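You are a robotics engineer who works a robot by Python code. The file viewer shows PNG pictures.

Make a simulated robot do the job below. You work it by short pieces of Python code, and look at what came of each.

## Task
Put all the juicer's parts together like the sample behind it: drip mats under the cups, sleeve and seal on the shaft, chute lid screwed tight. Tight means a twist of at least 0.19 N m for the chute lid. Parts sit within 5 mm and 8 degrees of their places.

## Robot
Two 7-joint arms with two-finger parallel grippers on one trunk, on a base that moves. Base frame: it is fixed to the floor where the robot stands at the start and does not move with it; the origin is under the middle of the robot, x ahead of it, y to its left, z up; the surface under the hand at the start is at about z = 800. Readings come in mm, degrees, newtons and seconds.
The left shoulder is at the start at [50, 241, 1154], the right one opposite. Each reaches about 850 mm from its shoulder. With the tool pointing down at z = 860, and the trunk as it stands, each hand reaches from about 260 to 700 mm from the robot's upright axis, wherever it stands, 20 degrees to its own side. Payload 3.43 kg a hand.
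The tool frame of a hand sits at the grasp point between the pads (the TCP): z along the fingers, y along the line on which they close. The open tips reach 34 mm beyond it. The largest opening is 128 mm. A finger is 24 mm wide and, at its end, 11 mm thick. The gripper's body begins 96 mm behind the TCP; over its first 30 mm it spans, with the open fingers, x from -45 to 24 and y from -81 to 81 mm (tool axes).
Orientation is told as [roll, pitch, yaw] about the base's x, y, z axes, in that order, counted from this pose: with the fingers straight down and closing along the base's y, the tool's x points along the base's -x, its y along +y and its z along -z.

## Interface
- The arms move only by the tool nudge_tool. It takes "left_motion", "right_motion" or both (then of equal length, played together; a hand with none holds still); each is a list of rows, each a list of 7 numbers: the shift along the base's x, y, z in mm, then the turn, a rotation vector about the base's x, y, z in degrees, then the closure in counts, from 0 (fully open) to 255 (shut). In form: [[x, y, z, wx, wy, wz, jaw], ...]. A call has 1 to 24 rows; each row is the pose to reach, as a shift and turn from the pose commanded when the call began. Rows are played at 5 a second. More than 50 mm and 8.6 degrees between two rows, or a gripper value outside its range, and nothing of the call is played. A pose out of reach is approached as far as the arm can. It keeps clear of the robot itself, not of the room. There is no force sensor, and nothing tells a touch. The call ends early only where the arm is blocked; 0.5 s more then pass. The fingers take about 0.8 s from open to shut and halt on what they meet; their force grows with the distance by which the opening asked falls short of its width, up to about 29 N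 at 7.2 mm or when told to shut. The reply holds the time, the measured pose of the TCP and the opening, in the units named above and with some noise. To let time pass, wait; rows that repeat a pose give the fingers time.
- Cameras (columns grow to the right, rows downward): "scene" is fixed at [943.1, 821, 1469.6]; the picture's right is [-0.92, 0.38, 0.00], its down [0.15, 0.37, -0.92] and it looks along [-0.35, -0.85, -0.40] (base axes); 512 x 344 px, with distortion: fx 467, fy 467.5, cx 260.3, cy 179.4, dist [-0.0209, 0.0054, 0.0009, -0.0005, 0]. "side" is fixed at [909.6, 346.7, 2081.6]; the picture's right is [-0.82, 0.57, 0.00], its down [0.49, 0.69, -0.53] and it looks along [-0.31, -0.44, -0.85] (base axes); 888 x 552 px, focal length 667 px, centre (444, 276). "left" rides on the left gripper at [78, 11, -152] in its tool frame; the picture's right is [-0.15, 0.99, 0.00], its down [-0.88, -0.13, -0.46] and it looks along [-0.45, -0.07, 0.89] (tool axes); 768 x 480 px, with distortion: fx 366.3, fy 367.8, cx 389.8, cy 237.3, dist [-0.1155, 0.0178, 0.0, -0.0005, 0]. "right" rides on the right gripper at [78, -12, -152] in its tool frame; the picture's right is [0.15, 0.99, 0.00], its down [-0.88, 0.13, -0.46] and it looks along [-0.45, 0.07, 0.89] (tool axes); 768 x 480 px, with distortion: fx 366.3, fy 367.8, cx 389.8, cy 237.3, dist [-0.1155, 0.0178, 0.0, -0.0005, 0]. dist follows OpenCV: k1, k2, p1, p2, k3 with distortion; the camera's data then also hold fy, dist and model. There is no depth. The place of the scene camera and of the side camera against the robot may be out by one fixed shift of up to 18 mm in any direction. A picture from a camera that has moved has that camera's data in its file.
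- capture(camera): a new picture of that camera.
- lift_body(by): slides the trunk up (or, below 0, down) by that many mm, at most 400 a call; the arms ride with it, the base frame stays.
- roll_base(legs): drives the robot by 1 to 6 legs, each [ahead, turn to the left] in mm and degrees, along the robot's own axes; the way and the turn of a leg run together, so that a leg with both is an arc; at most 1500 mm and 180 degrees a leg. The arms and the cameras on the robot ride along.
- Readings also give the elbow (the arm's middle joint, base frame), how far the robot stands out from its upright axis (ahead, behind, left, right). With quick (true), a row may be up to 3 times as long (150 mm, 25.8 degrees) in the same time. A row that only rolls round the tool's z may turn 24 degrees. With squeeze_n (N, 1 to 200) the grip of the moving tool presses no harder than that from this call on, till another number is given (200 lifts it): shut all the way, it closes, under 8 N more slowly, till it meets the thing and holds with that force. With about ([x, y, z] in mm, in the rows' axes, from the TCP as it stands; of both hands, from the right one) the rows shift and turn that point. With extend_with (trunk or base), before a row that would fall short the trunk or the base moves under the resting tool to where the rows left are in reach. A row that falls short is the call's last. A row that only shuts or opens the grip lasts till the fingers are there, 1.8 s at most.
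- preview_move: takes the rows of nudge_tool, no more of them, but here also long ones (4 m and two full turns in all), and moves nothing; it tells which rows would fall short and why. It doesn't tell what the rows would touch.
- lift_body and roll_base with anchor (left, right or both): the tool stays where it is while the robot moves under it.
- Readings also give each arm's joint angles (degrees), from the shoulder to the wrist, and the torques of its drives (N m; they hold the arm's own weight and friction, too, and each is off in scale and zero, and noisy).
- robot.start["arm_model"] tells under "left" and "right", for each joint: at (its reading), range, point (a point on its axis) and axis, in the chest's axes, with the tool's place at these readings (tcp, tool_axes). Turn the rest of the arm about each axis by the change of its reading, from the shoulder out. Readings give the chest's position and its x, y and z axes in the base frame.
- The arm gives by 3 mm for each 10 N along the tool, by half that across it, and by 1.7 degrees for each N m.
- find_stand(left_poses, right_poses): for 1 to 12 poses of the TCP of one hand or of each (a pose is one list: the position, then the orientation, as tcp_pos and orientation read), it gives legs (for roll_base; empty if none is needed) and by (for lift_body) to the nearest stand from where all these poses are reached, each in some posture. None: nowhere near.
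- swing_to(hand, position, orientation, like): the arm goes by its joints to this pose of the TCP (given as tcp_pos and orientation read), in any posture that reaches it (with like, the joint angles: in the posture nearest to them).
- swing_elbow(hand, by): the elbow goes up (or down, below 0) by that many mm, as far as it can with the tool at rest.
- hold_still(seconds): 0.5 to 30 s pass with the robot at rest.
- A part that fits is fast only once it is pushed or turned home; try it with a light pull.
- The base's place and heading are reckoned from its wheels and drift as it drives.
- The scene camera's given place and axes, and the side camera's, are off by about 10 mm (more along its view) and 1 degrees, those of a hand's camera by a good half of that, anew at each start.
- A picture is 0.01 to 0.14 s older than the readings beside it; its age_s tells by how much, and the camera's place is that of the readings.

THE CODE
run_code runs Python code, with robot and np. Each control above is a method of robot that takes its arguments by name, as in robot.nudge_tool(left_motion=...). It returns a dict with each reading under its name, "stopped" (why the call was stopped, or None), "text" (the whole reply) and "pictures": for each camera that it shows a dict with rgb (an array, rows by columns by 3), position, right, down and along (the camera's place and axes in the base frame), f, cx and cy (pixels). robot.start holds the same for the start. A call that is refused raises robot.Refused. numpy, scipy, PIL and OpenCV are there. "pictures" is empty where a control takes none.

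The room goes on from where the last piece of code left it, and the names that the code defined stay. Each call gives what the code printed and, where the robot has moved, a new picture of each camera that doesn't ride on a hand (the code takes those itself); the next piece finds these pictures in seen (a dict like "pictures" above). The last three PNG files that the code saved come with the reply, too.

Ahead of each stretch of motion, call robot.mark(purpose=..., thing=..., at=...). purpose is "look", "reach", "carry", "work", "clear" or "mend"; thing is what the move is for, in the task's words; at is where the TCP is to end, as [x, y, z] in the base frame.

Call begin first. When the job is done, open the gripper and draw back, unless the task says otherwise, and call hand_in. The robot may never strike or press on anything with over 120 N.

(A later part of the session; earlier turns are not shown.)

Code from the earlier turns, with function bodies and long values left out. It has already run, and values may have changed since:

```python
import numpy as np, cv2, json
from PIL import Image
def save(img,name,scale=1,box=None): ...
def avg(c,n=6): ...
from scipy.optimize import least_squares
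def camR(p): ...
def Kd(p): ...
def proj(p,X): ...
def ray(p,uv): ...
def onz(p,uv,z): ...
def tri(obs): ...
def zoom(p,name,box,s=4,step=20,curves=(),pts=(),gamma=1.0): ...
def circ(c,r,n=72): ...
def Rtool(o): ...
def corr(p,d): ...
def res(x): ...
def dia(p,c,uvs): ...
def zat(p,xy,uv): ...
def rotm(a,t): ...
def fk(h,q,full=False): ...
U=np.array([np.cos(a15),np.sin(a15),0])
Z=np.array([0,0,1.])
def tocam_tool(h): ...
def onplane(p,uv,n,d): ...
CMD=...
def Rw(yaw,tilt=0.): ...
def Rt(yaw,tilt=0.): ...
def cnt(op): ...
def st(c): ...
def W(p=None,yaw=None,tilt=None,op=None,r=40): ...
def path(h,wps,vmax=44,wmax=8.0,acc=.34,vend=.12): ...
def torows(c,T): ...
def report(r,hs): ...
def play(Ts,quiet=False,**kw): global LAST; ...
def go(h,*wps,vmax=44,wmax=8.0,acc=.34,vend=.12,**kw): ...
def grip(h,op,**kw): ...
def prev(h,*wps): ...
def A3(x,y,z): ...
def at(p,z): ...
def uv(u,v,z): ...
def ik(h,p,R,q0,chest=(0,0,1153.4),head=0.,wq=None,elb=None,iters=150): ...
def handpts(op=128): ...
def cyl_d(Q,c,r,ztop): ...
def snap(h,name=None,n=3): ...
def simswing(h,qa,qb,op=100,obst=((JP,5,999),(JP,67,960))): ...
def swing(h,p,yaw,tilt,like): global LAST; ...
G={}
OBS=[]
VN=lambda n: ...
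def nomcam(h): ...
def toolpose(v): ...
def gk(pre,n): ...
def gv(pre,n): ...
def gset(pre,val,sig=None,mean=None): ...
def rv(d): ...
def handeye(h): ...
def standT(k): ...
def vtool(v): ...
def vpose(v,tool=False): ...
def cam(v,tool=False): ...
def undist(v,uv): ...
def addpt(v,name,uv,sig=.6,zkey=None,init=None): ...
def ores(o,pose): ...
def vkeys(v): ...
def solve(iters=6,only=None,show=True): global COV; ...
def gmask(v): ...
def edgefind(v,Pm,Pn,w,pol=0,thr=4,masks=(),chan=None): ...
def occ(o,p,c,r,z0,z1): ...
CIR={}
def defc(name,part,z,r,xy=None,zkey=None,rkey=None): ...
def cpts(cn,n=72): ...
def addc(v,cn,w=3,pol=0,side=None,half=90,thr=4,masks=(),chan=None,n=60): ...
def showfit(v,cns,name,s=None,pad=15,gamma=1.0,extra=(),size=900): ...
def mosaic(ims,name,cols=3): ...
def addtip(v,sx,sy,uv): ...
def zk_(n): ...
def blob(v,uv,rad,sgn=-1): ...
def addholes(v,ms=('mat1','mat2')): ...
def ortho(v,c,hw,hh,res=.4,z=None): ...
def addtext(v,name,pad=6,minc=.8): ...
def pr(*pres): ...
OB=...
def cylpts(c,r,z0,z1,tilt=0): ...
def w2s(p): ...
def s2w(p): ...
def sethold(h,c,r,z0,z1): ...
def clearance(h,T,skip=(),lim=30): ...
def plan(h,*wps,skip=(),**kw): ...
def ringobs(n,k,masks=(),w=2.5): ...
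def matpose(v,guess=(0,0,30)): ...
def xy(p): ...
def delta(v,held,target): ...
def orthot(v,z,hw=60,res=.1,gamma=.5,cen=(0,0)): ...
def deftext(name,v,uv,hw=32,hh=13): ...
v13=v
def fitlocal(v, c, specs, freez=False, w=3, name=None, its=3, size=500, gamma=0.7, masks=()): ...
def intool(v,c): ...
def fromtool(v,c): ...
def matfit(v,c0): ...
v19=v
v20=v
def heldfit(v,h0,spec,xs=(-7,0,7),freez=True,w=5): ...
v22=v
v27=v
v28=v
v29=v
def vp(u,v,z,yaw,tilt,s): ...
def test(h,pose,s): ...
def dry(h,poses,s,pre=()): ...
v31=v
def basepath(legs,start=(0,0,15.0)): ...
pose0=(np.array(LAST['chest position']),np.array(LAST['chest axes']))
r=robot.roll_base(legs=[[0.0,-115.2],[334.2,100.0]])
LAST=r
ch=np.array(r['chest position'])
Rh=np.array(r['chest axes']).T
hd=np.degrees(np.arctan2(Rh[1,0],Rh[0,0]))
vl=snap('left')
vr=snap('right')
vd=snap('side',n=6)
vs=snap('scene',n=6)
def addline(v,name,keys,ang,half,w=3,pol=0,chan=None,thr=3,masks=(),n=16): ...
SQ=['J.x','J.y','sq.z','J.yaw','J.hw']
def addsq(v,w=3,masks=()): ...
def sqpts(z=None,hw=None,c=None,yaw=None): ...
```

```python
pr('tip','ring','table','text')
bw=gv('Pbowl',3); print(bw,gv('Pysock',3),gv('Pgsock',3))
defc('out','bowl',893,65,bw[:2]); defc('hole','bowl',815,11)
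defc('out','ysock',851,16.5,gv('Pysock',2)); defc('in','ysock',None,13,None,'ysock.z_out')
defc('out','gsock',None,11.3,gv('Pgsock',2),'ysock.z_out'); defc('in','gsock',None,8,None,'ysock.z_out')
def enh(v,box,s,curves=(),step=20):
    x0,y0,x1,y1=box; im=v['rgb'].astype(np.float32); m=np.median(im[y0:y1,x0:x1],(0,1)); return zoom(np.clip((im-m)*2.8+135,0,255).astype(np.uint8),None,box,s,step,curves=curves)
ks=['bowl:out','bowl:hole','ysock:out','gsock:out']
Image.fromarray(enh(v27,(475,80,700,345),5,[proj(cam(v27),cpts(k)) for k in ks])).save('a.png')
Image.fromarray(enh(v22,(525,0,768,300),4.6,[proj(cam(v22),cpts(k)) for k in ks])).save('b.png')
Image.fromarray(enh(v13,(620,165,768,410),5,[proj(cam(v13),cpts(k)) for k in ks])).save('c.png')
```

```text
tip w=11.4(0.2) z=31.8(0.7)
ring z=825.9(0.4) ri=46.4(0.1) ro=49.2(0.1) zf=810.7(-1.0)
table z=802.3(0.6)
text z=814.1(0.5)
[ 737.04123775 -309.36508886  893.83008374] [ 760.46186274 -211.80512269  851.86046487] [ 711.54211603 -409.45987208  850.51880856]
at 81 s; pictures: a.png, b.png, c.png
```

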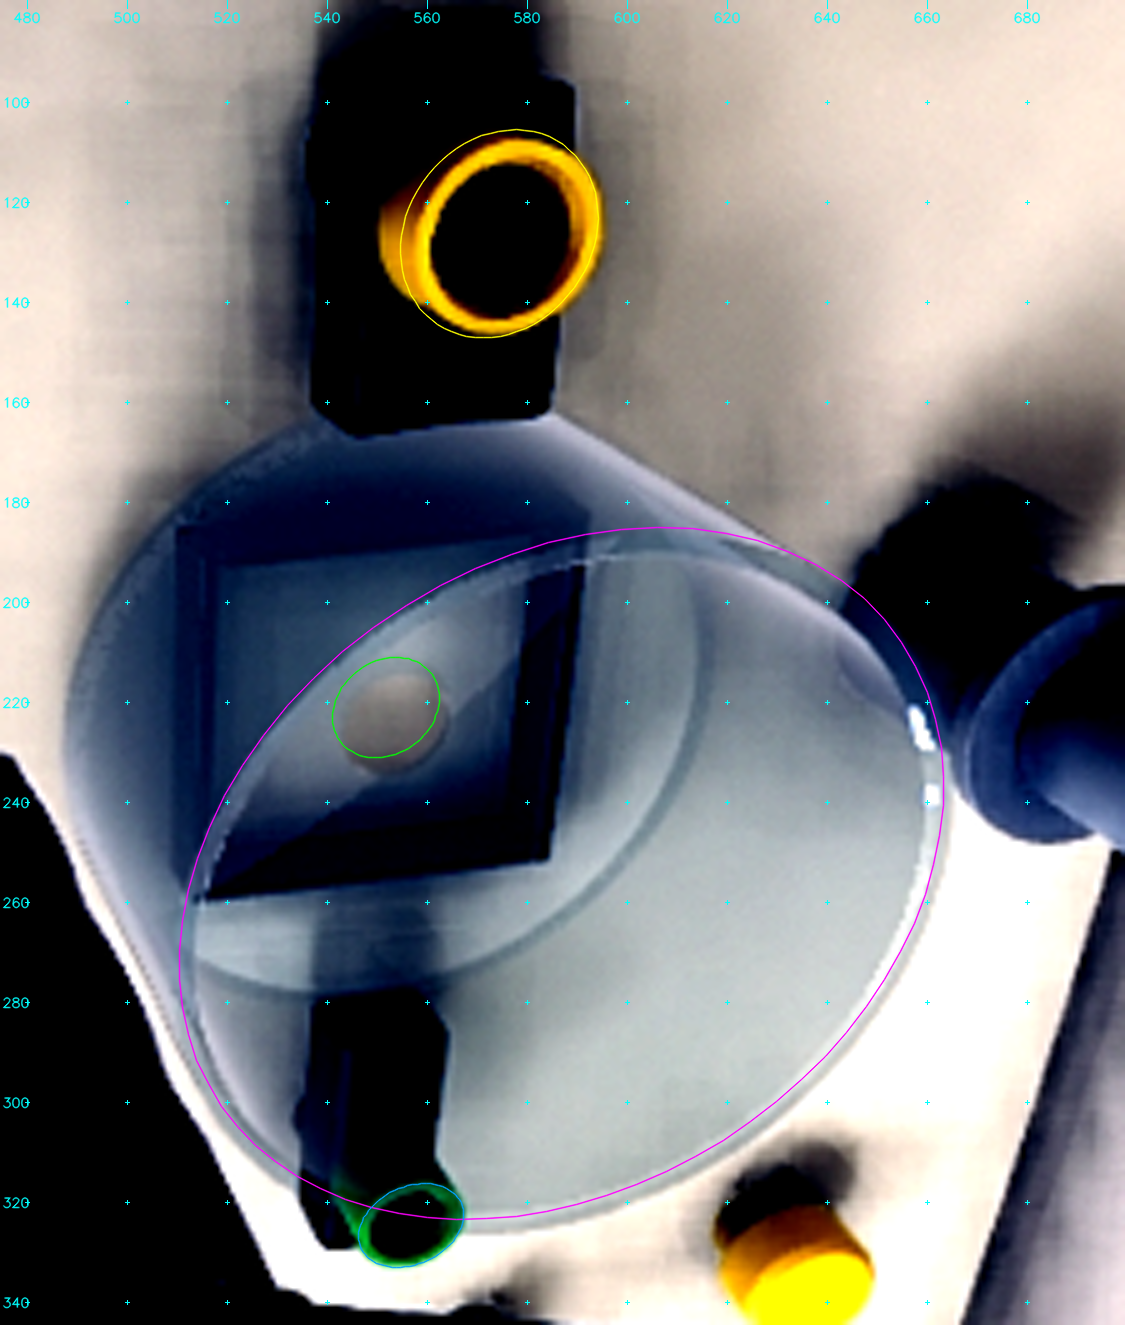

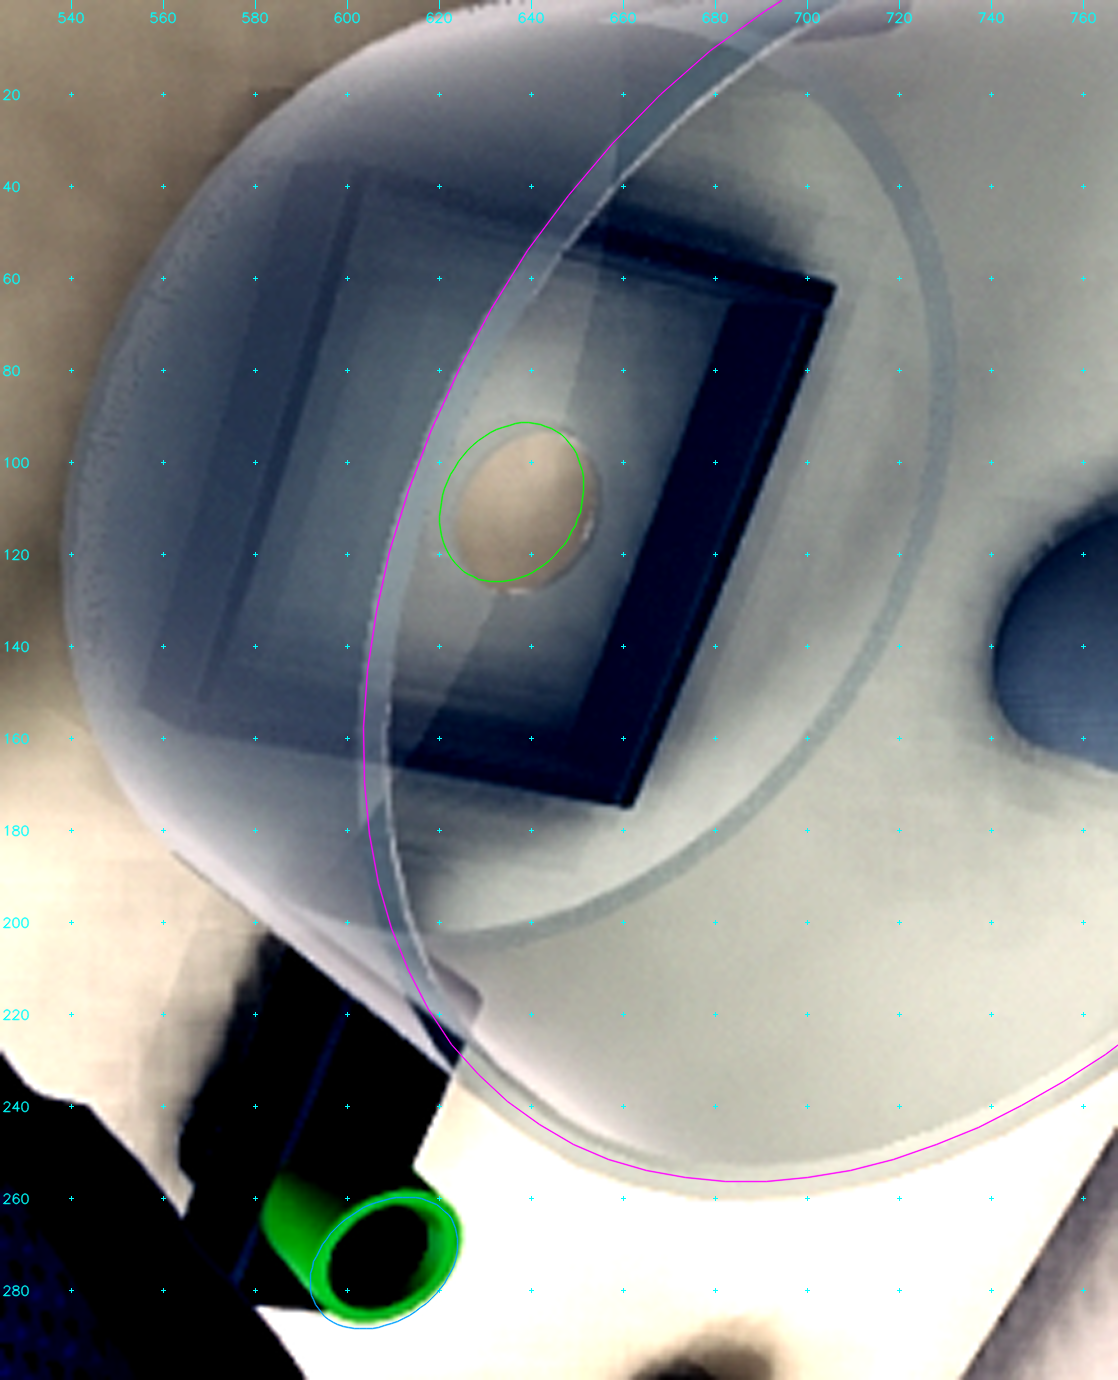

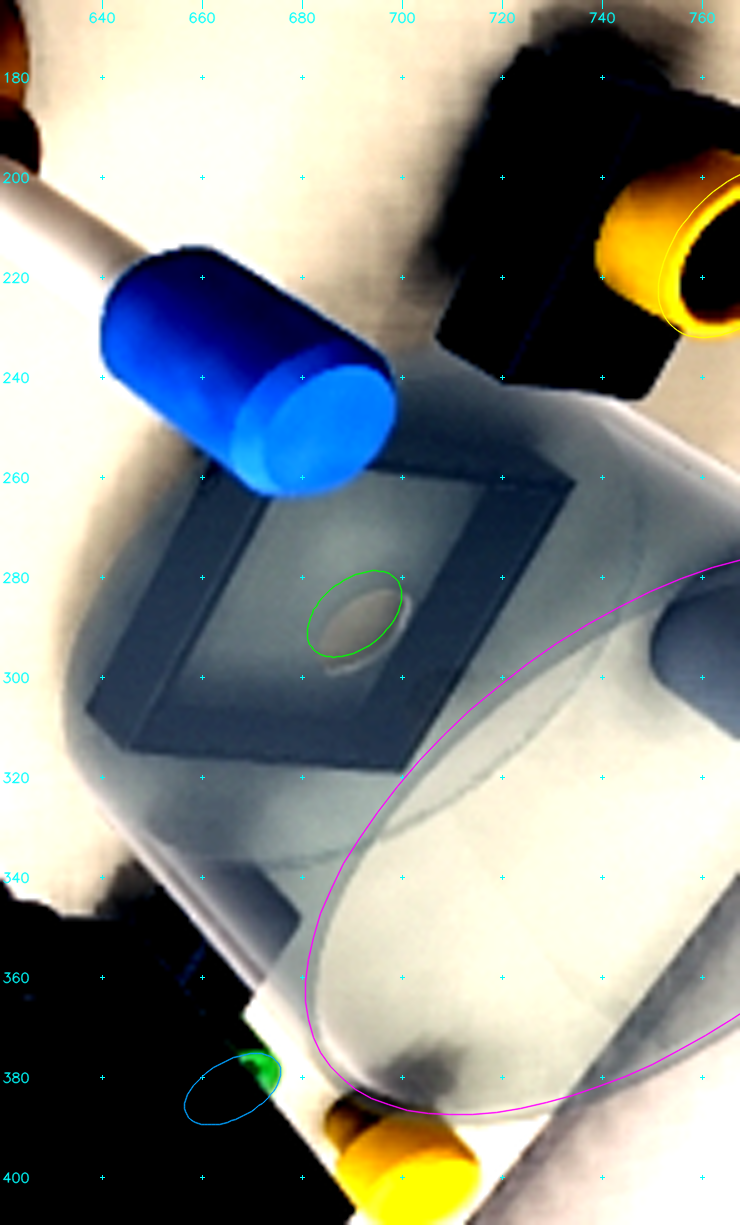

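```python
G['bowl.zfr']=815.
for nm,obs in {'FL':[(v27,(592.5,181)),(v22,(706.5,61)),(v13,(734.7,261))],'FR':[(v27,(584.5,251.5)),(v22,(662,175)),(v13,(699.5,319.3))],'NR':[(v27,(513,260.5)),(v22,(567,158)),(v13,(645,314))]}.items():
    X=tri([(cam(a),b) for a,b in obs]); print(nm,np.round(X[0],1),X[1])
    for a,b in obs: addpt(a,'Pfr'+nm,b,.7,'bowl.zfr',X[0])
print('NR bottom',tri([(cam(v22),(554,153)),(cam(v13),(636.3,306.5)),(cam(v27),(510,256))]))
X=tri([(cam(v27),(553.3,224)),(cam(v22),(639,110.7)),(cam(v13),(692.5,290.8))]); print('hole',X)
G['bowl.x'],G['bowl.y'],G['bowl.z_hole']=X[0]
OBS[:]=[o for o in OBS if o['name'] not in('Pbowl','Pysock','Pgsock')]
YC=(1,.5,-1.5); GC=(-1,2,-1)
for it in range(3):
    w=4 if it==0 else 2
    for a in(v27,v22,v13): addc(a,'bowl:hole',w,0,None,chan=(1,0,-1),thr=1,n=30)
    for a in(v27,v22,v13,vl,'side0'): addc(a,'bowl:out',w,1,'far',50,thr=1.5)
    for a in(v27,v13,'right4','left0','side0'): addc(a,'ysock:out',w,-1,'far',85,chan=YC,n=30)
    for a in(v27,v22,'left0',vl): addc(a,'gsock:out',w,-1,'far',85,chan=GC,thr=2,n=30)
    addc(v27,'ysock:in',w,1,None,n=30); addc(v22,'gsock:in',w,1,None,n=30)
    solve(show=it==2)
pr('bowl','ysock','gsock','PfrFL','PfrFR','PfrNR')
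e=gv('PfrFL',2)-gv('PfrFR',2); e2=gv('PfrFR',2)-gv('PfrNR',2); s_=xy('ysock')-xy('gsock')
print('frame',np.linalg.norm(e),np.degrees(np.arctan2(e[1],e[0])),np.linalg.norm(e2),np.degrees(np.arctan2(e2[1],e2[0])),'sockets',np.linalg.norm(s_),np.degrees(np.arctan2(s_[1],s_[0])),(xy('ysock')+xy('gsock'))/2,(gv('PfrFL',2)+gv('PfrNR',2))/2)
mosaic([showfit(a,k,None,size=480) for a,k in((v27,['bowl:out','bowl:hole']),(v22,['bowl:out','bowl:hole']),('side0',['bowl:out','bowl:hole']),(v27,['ysock:out','ysock:in']),(v22,['gsock:out','gsock:in']),('scene0',['bowl:out','bowl:hole','ysock:out','gsock:out']))],'a.png')
```

```text
FL [ 783.2 -282.3  815.2] [array([-0.3,  0.4]), array([-0.4,  0.5]), array([ 0.6, -0.5])]
FR [ 764.3 -357.4  814.9] [array([-0.5, -0.2]), array([-0.5,  0.9]), array([ 0.7, -0.2])]
NR [ 690.1 -337.5  816.1] [array([ 0.4, -0.9]), array([-1.8,  0.1]), array([0.6, 0.9])]
NR bottom (array([ 689.09188444, -338.96077062,  801.24560224]), [array([0.6, 1.8]), array([0.5, 1.2]), array([-1.3, -2.1])])
hole (array([ 736.28217684, -309.9893746 ,  819.88922741]), [array([-0.3,  0. ]), array([0.1, 0.5]), array([ 0.2, -0.2])])
scene [ 2.78  4.14 -8.03 -0.2  -0.36 -0.42] side [-2.43 -2.71  7.09 -0.08  0.22  0.18] left [-2.66 -5.32  5.33  0.15 -0.32  0.47] right [ -1.09   3.94 -10.99  -0.26   0.02  -0.27] 
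bad: [('side0', 'Ppl_FL', 1.0), ('left0', 'tip', 2.9), ('left0', 'tip', 2.7), ('right0', 'tip', 0.9), ('right5', 'Ppl_NL', 1.8), ('right5', 'Ppl_FL', 0.8), ('right8', 'Pauger', 0.9), ('left0', 'bcup:out', 0.9), ('side0', 'bcup:out', 1.4), ('right13', 'bcup:bot', 1.3), ('right13', 'Pyplug', 1.0), ('right27', 'PfrFL', 0.8), ('right27', 'PfrNR', 1.0)]
bowl x=736.1(0.5) y=-310.3(0.5) z_out=896.9(1.0) r_out=61.8(0.7) z_hole=818.0(0.9) r_hole=10.5(0.1) zfr=815.2(1.1)
ysock x=759.7(0.5) y=-212.0(0.4) z_out=851.3(0.8) r_out=15.7(0.2) r_in=12.2(0.2)
gsock x=711.0(0.5) y=-407.4(0.6) r_out=10.9(0.2) r_in=8.7(0.1)
PfrFL 0=782.0(0.8) 1=-281.9(0.6)
PfrFR 0=763.2(0.8) 1=-356.3(0.7)
PfrNR 0=690.4(0.7) 1=-337.5(0.7)
frame 76.69084057665528 75.83917328483743 75.1699890948136 -14.46055613750433 sockets 201.32636083673597 76.00287161881532 [ 735.39284808 -309.68168977    0.        ] [ 736.17787208 -309.70013828]
at 81 s; pictures: a.png
```

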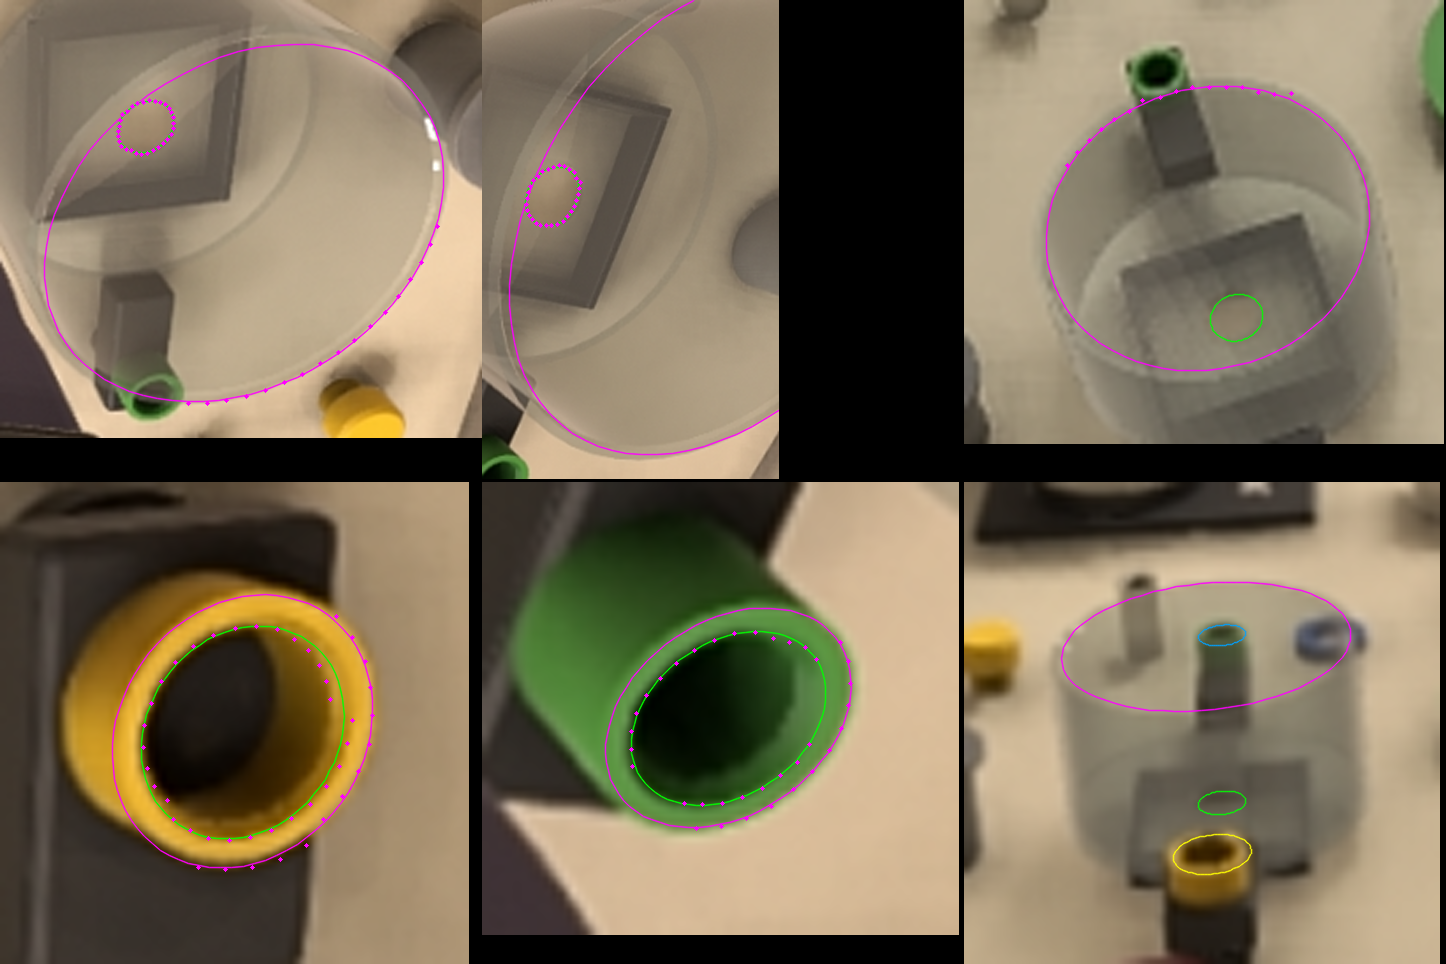

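```python
OBS[:]=[o for o in OBS if not(o['name']=='bowl:out' or (o['name'][1:5]=='sock' and o['v']['cam']!='right') or (o['name']=='bcup:out' and o['v']['cam']!='right') or o['name']=='bcup:bot' or o['name'][:4] in('Ppl_','Psp_') and o['v']['name']=='right5')]
for o in OBS:
    if o['name']=='tip': o['c']=3.
solve(10); pr('bowl','ysock','gsock','stand1','J','tip')
bc=xy('bowl'); man=[(v27,[(664.7,238),(570,326),(512.3,273),(605,188.8),(630,305.5),(543,213)]),(v22,[(602.5,160),(690,260),(640,52)]),('side0',[(297.3,328),(335,296.3),(325,354.8),(362.5,323)])]
f=lambda x:np.concatenate([np.linalg.norm(onz(cam(a),b,x[0])[:,:2]-bc[:2],axis=1)-x[1] for a,b in man]); s=least_squares(f,[893,65],loss='soft_l1',f_scale=.5); print(s.x,np.round(s.fun,1))
G['bowl.z_out'],G['bowl.r_out']=s.x
ims=[]
for a,box in((v27,(475,160,690,345)),(v22,(525,0,768,280))):
    ims.append(enh(a,box,3.6,[proj(cam(a),c) for c in(cpts('bowl:out'),circ(at(bc,s.x[0]),s.x[1]-3),circ(at(bc,819),s.x[1]-3),circ(at(bc,815),s.x[1]),sqpts(801,35.5,bc,-14.2))],0))
mosaic(ims,'a.png')
```

```text
scene [ 1.97  6.19 -7.74 -0.3  -0.38 -0.33] side [-2.52  3.7   8.29 -0.34  0.22  0.25] left [-1.04 -4.24  7.5  -0.04 -0.2   0.54] right [ -1.15   4.39 -11.18  -0.29  -0.    -0.29] 
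bad: [('left0', 'tip', 0.8), ('left0', 'tip', 0.8), ('right0', 'tip', 0.8), ('right4', 'Pauger', 0.8), ('right4', 'Pshaft', 0.8), ('right4', 'Pbrush', 1.1), ('right4', 'tip', 0.8), ('right27', 'Pgplug', 0.8), ('left32', 'Pgplug', 0.8), ('left32', 'sq90', 0.9), ('right27', 'PfrNR', 0.9)]
bowl x=736.8(0.7) y=-310.8(0.6) z_out=896.9(-1.0) r_out=61.8(-1.0) z_hole=818.4(1.0) r_hole=10.5(0.1) zfr=815.6(1.2)
ysock x=761.1(0.7) y=-212.9(0.5) z_out=850.8(1.0) r_out=15.9(0.2) r_in=12.3(0.2)
gsock x=711.9(0.7) y=-408.8(0.9) r_out=11.1(0.2) r_in=8.7(0.1)
stand1 0=6.0(0.7) 1=-2.7(0.7) 2=-0.7(0.2)
J x=391.0(0.3) y=-406.0(0.3) yaw=-15.3(0.2) hw=34.2(0.1)
tip w=11.3(0.1) z=31.6(0.7)
[894.1814236   65.47519522] [-0.2 -0.5 -1.4 -1.1  1.9 -0.   0.6 -0.1  1.1 -0.6  1.5  0.6 -0.3]
at 81 s; pictures: a.png
```

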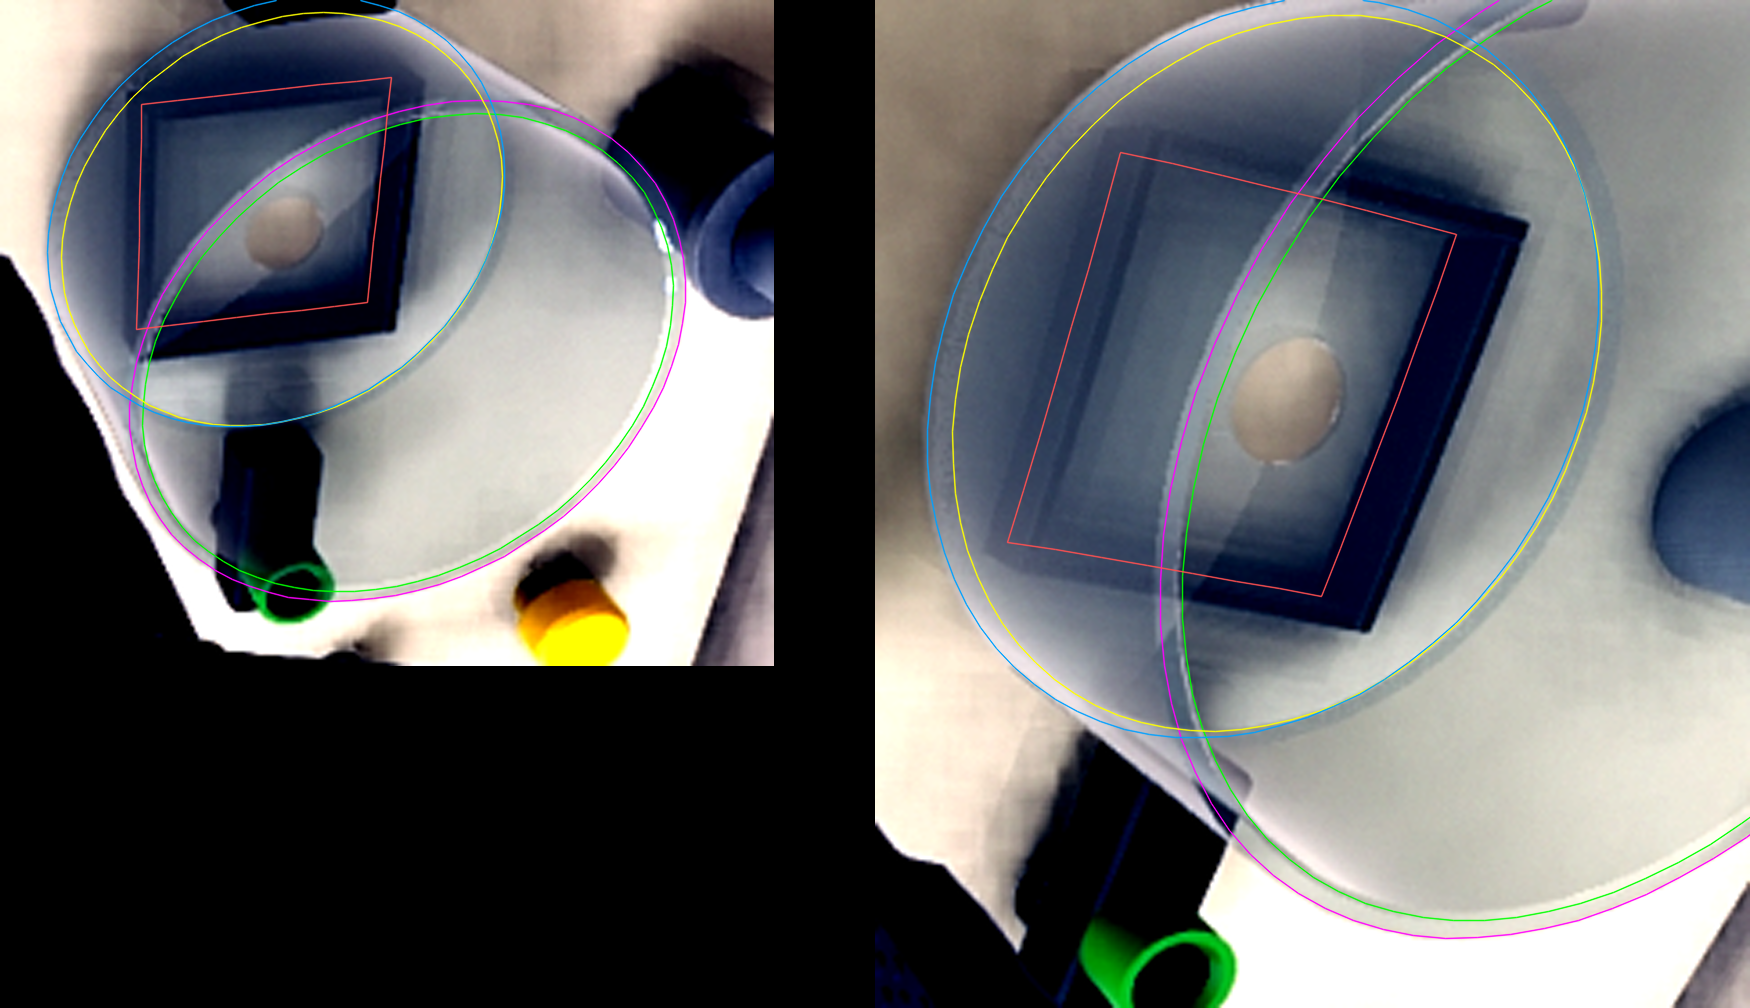

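```python
def dirv(a): return A3(np.cos(np.radians(a)),np.sin(np.radians(a)),0)
def ycmd(y): return y-G['stand1.2']
def wuv(u,v,z): return w2s(uv(u,v,z))
OB.update(motor=(xy('J'),69,951),square=(xy('J'),48,964),shaft=(xy('J'),5,1004))
byaw=-14.1; pg=xy('bowl')-64*dirv(byaw)
robot.mark(purpose='reach',thing='bowl',at=list(map(float,w2s(at(pg,895)))))
T=plan('left',W(w2s(at(pg,1080))-30*U,yaw=55,op=50,r=90),W(w2s(at(pg,955)),yaw=ycmd(90+byaw),op=34))
r=play({'left':T}); v=snap('left'); vb=v; print(v['name'],addtext(v,'J'),addtext(v,'JU'))
ks=['bowl:out','bowl:hole','ysock:out','gsock:out']
zoom(v,'l.png',(0,0,768,480),2,40,curves=[proj(cam(v),cpts(k)) for k in ks]+[proj(cam(v),sqpts(815.3,38.3,xy('bowl'),byaw))])
```

```text
14 rows: every row is in reach | near: {'bowl': (28, 14.0)}
left cmd [ 667.4 -288.9  955. ] 76.6 0.0 err [ 1.3 -1.  -0.8] [-0.1   0.02  0.15] open 34.4 
   q [108.3, 17.3, -112.4, 74.6, 111.6, -79.2, 141.1] tau [16.6, 0.34, 5.23, -1.3, 0.05, 0.13, -0.02] elbow [525.6, -29.6, 1238.0]
   t 84.4 chest [123.8, -264.7, 1153.0] stopped None
left36 None None
at 84 s; pictures: scene, side, l.png
```

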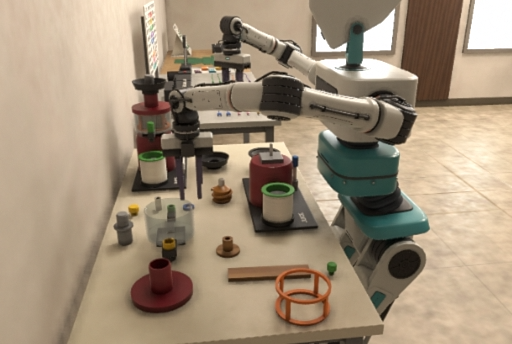

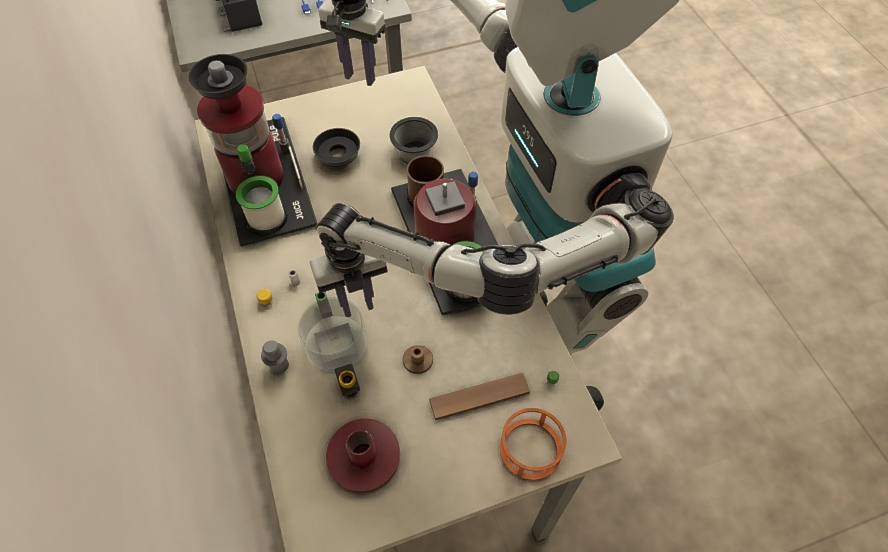

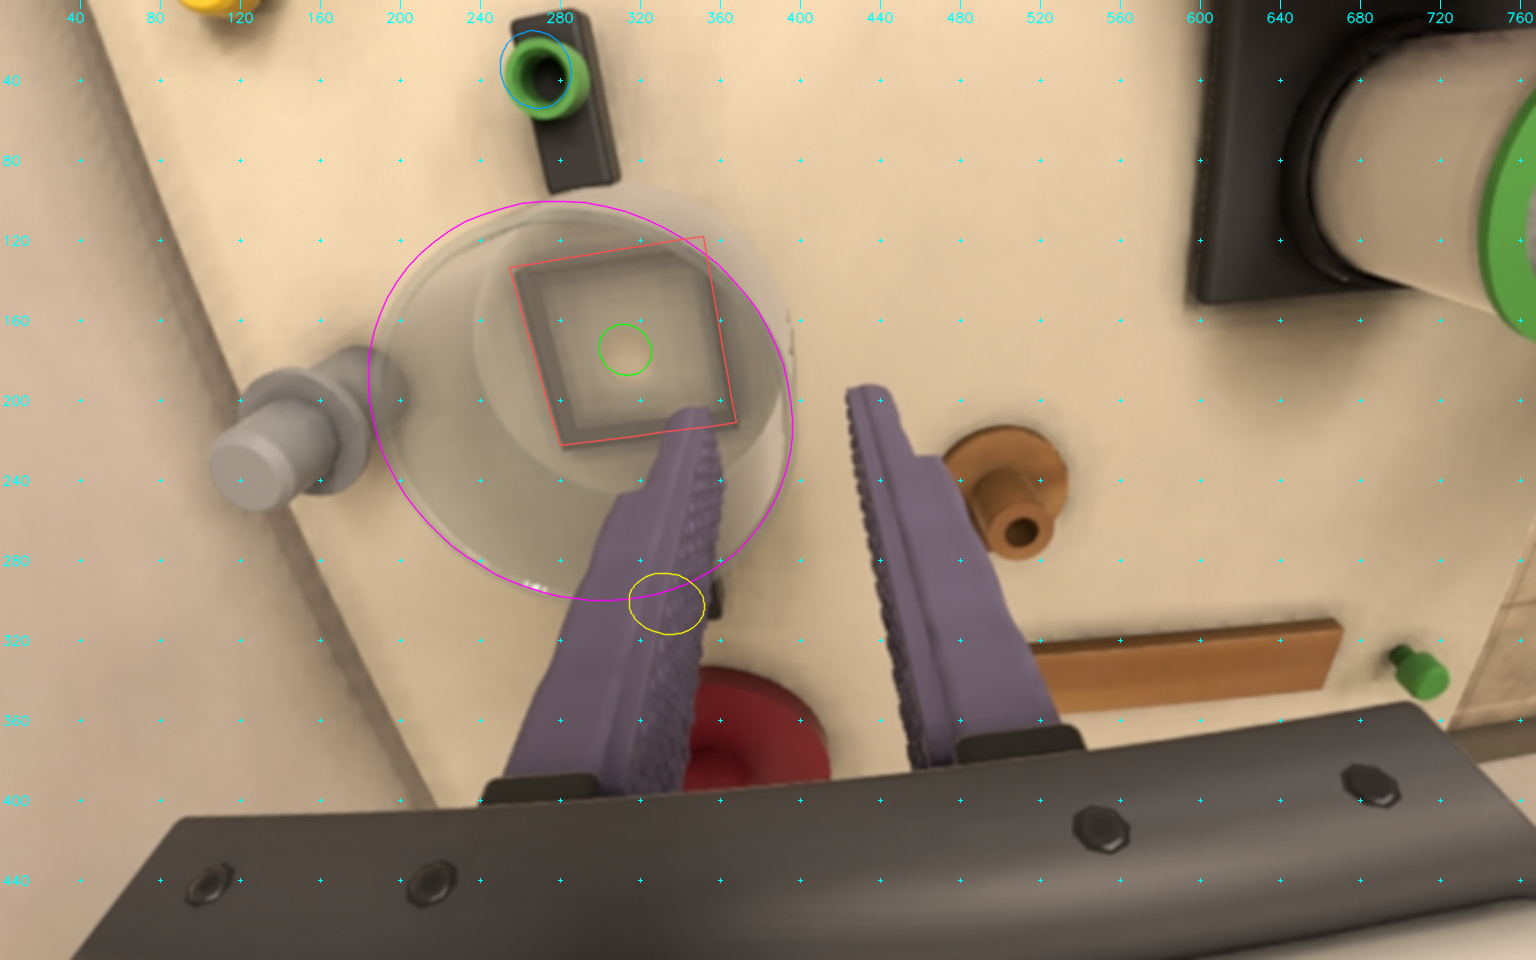

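```python
Image.fromarray(enh(vb,(235,0,460,260),5.5,[],20)).save('a.png')
zoom(vb,'b.png',(235,0,330,105),10,10)
mosaic([zoom(vb,None,(460,200,560,290),6,10),zoom(vb,None,(640,290,740,380),6,10),zoom(vl,None,(510,150,580,210),8,10),zoom(vb,None,(320,180,460,260),4.3,10)],'c.png',2)
```

```text
at 84 s; pictures: a.png, b.png, c.png
```

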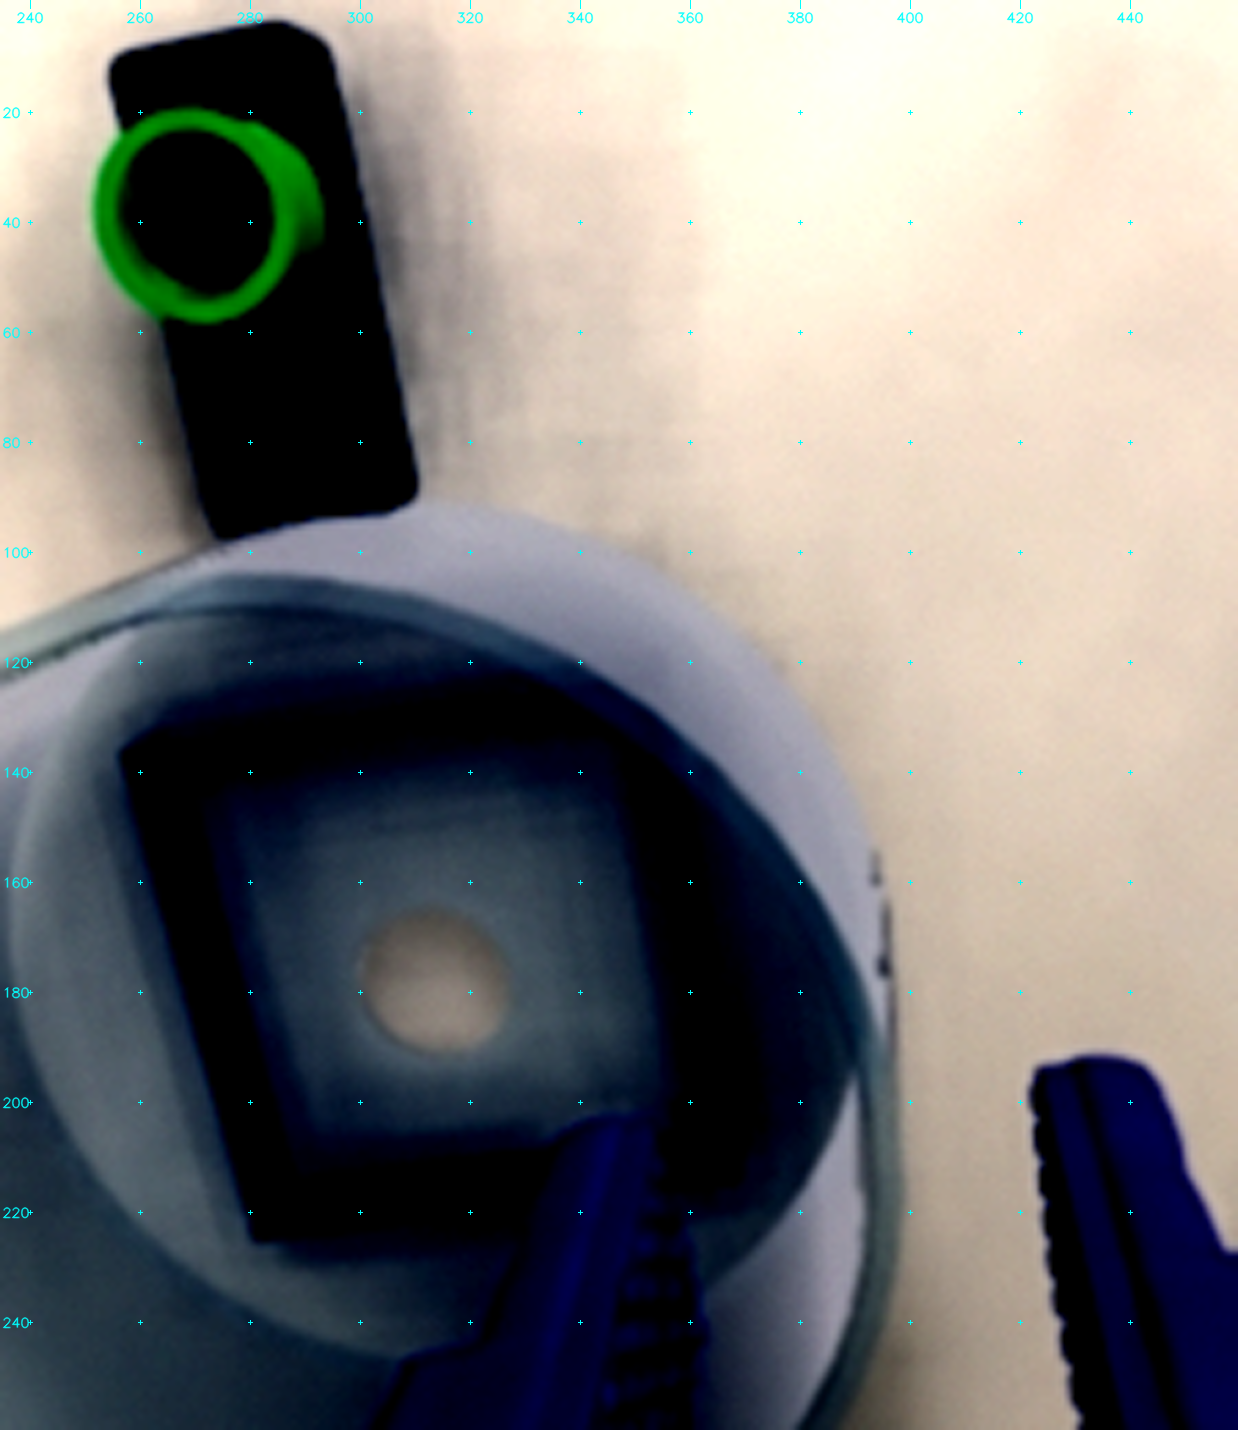

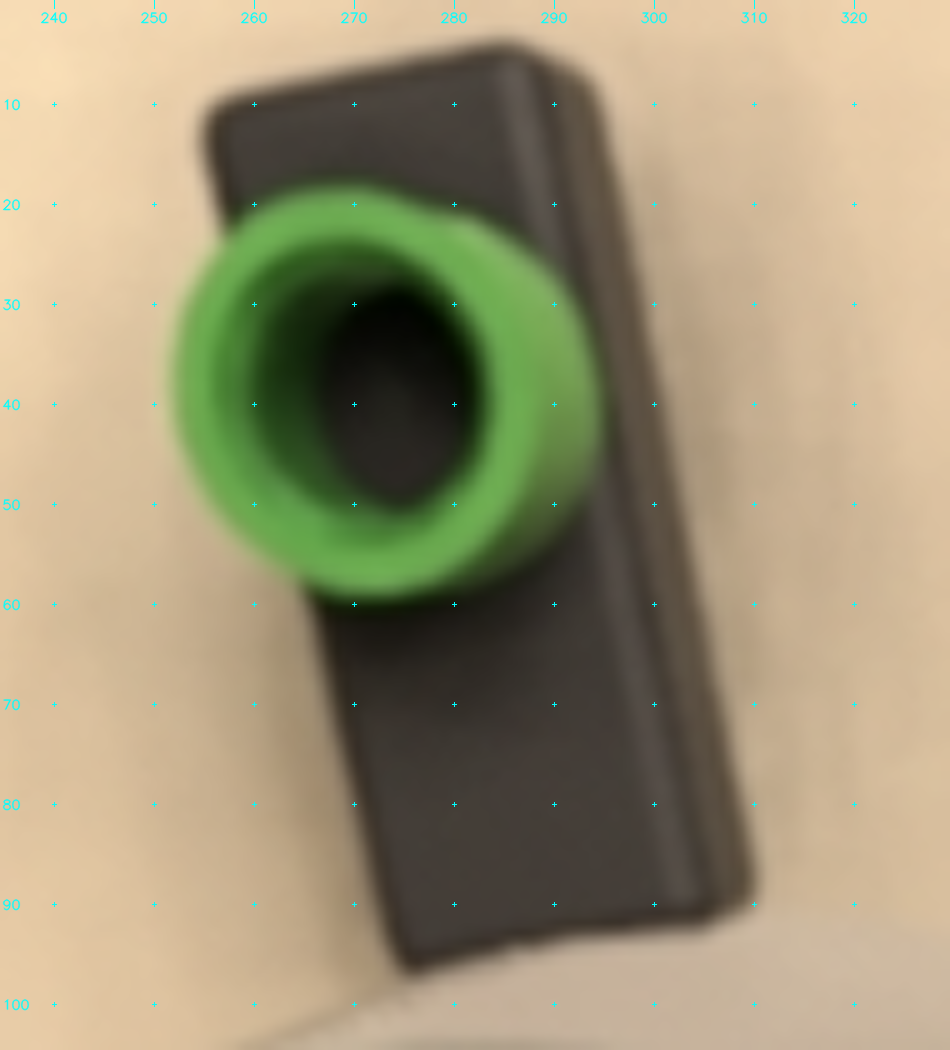

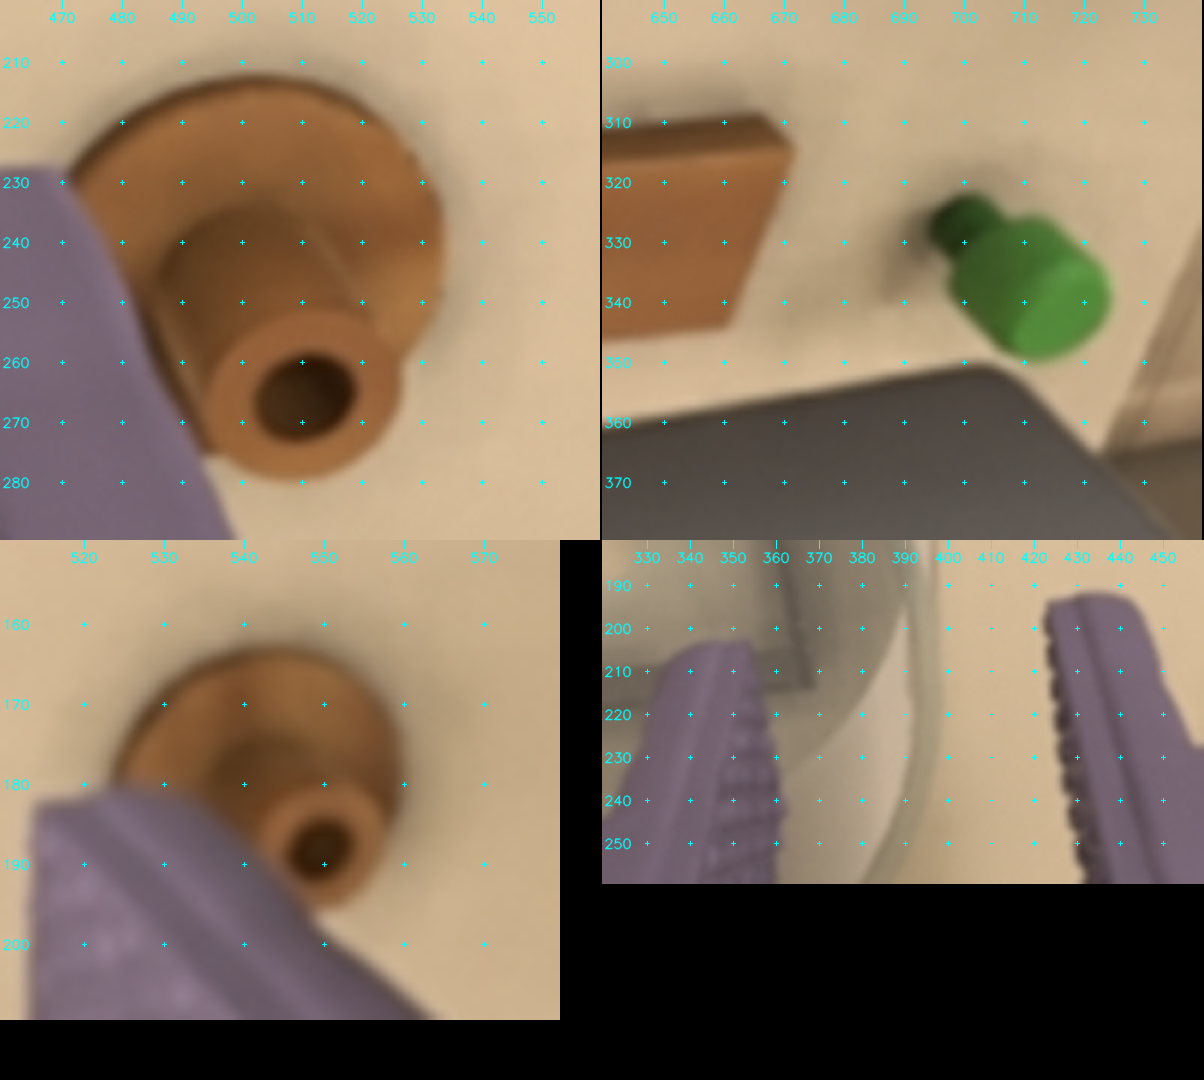

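```python
def addk(v,name,uv,keys,sig=.6):
    if isinstance(v,str): v=VN(v)
    OBS[:]=[o for o in OBS if not(o['v'] is v and o['name']==name)]
    OBS.append(dict(v=v,name=name,kind='pt',keys=list(keys),uv=np.array(uv,float),n=undist(v,uv),sig=sig,c=1.5))
addk(vb,'hole',(313.3,177.7),CIR['bowl:hole'][:3],.5); addk(vb,'gs',(270.2,38.8),CIR['gsock:out'][:3],.5); addk(vl,'gs',(439.7,279.3),CIR['gsock:out'][:3],1.)
addpt(vb,'PfrFR',(256.3,136),.8,'bowl.zfr'); addpt(vb,'PfrFL',(280.5,225.5),.8,'bowl.zfr'); addpt(vb,'Pgplug',(716.5,342),1.)
X=tri([(cam(vb),(510.4,265.7)),(cam(vl),(549.6,188.2))])[0]; addpt(vb,'Pstand',(510.4,265.7),.5,None,X); addpt(vl,'Pstand',(549.6,188.2),.5); addpt(v13,'Pstand',(611.3,198.3),1.); addpt(v28,'Pstand',(390.8,173.5),1.)
addtip(vb,1,-1,(353.7,203)); addtip(vb,1,1,(423,193.5)); OBS[-1]['c']=OBS[-2]['c']=3.
solve(10); pr('bowl','gsock','ysock','stand1','J','tip'); print(np.round(gv('dv_'+vb['name'],6),2))
s_=xy('ysock')-xy('gsock'); byaw=np.degrees(np.arctan2(s_[1],s_[0]))-90; print(byaw)
t,R=vtool(vb); print('bowl in tool',intool(vb,at(xy('bowl'),894)))
Image.fromarray(enh(vb,(170,0,460,320),4,[proj(cam(vb),cpts(k)) for k in ks]+[proj(cam(vb),sqpts(G['bowl.zfr'],38.3,xy('bowl'),byaw))],0)).save('a.png')
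```

```text
scene [ 2.11  5.9  -7.73 -0.29 -0.38 -0.28] side [-2.43  3.51  8.25 -0.33  0.22  0.28] left [-1.28 -4.1   7.56 -0.11 -0.26  0.59] right [ -1.14   4.41 -11.21  -0.31  -0.    -0.28] 
bad: [('right0', 'Pgplug', 1.1), ('left0', 'tip', 0.8), ('left0', 'tip', 0.8), ('right0', 'tip', 0.9), ('right4', 'Pauger', 0.8), ('right4', 'Pshaft', 0.8), ('right4', 'Pbrush', 1.1), ('right4', 'tip', 0.8), ('left32', 'Pgplug', 0.9), ('right27', 'PfrNR', 1.2), ('left32', 'gs', 1.6), ('right28', 'Pstand', 1.3), ('left36', 'tip', 1.0)]
bowl x=736.7(0.6) y=-310.5(0.5) z_out=894.2(-1.0) r_out=65.5(-1.0) z_hole=818.6(0.9) r_hole=10.5(0.1) zfr=815.2(1.1)
gsock x=711.4(0.5) y=-408.0(0.7) r_out=11.1(0.2) r_in=8.7(0.1)
ysock x=760.7(0.6) y=-212.7(0.4) z_out=851.4(0.9) r_out=15.8(0.2) r_in=12.3(0.2)
stand1 0=6.0(0.5) 1=-3.5(0.6) 2=-0.9(0.1)
J x=391.0(0.3) y=-405.9(0.3) yaw=-15.3(0.2) hw=34.2(0.1)
tip w=11.3(0.1) z=31.6(0.7)
[-0.18 -0.58 -0.24 -0.07  0.01  0.03]
-14.167306414255862
bowl in tool [ -2.14834543 -62.31516084  60.10225377]
at 84 s; pictures: a.png
```

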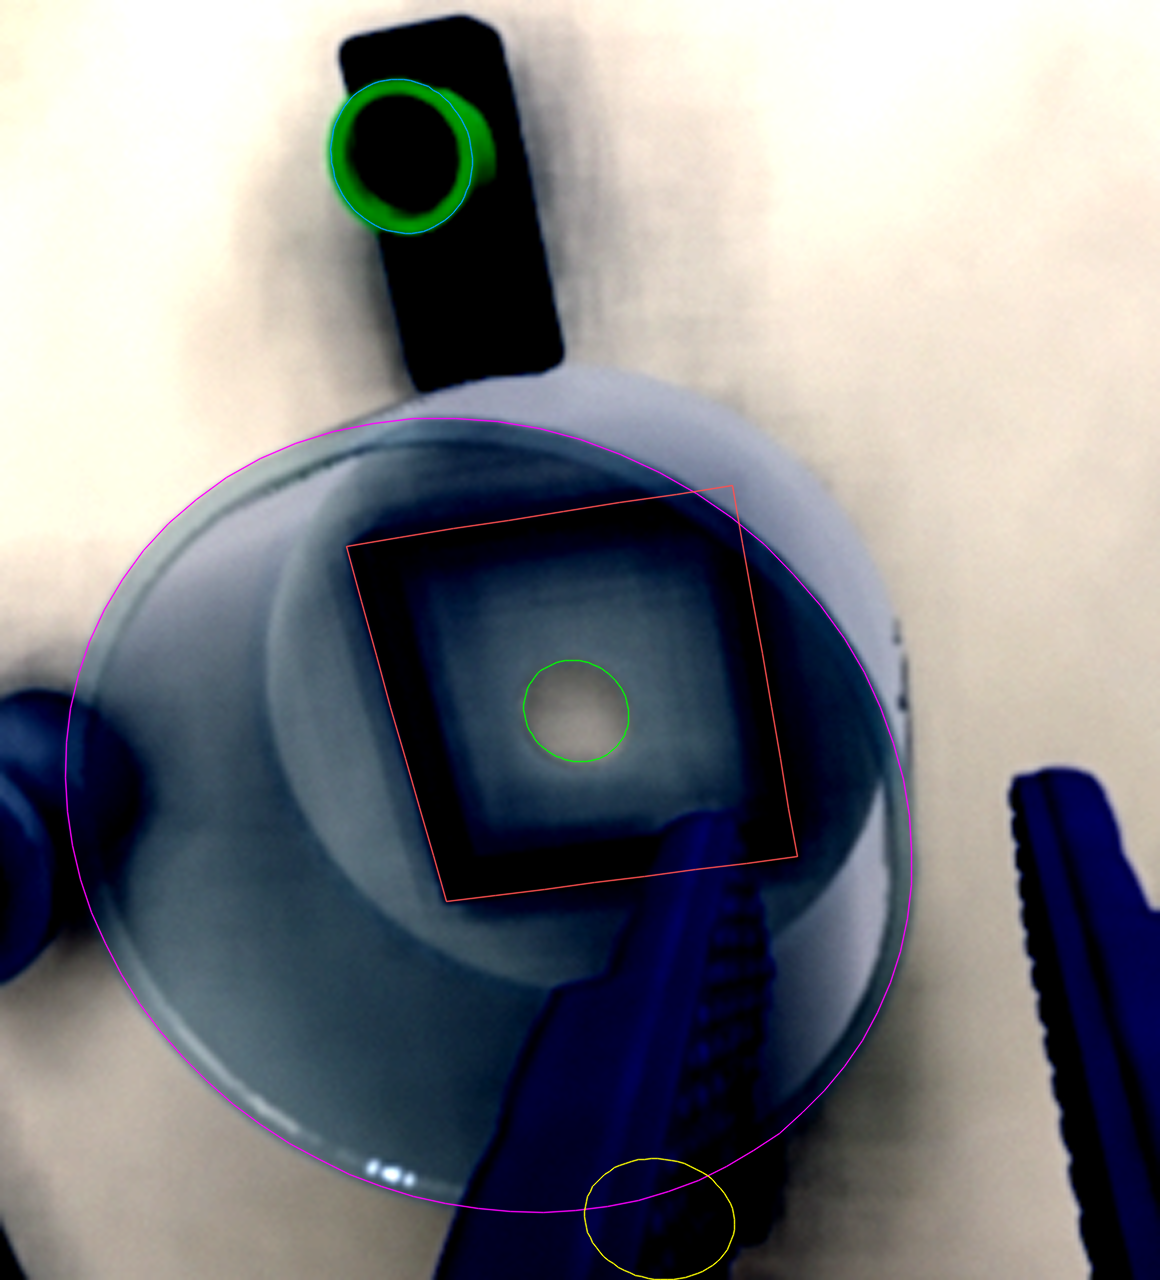

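```python
d=delta(vb,(0,-63.4,0),xy('bowl'))
r=go('left',W(at(CMD['left']['p']+d,925),r=8),W(at(CMD['left']['p']+d,893),op=18),quiet=True); r=grip('left',0)
v=snap('left'); vb2=v
Image.fromarray(enh(v,(130,0,460,360),3.6,[proj(cam(v),cpts(k)) for k in ks]+[proj(cam(v),sqpts(G['bowl.zfr'],38.3,xy('bowl'),byaw))],20)).save('a.png')
zoom(v,'l.png',(0,0,768,480),2,40)
```

```text
left cmd [ 666.8 -286.8  893. ] 76.6 0.0 err [ 0.4 -0.  -0.7] [-0.1   0.02 -0.05] open 4.6 
   q [103.0, 17.1, -115.6, 75.6, 108.2, -72.7, 141.9] tau [16.18, 0.07, 5.01, -1.35, 0.1, -0.02, -0.07] elbow [528.7, -34.6, 1212.4]
   t 86.4 chest [123.9, -264.8, 1153.4] stopped None
at 86 s; pictures: scene, side, a.png, l.png
```

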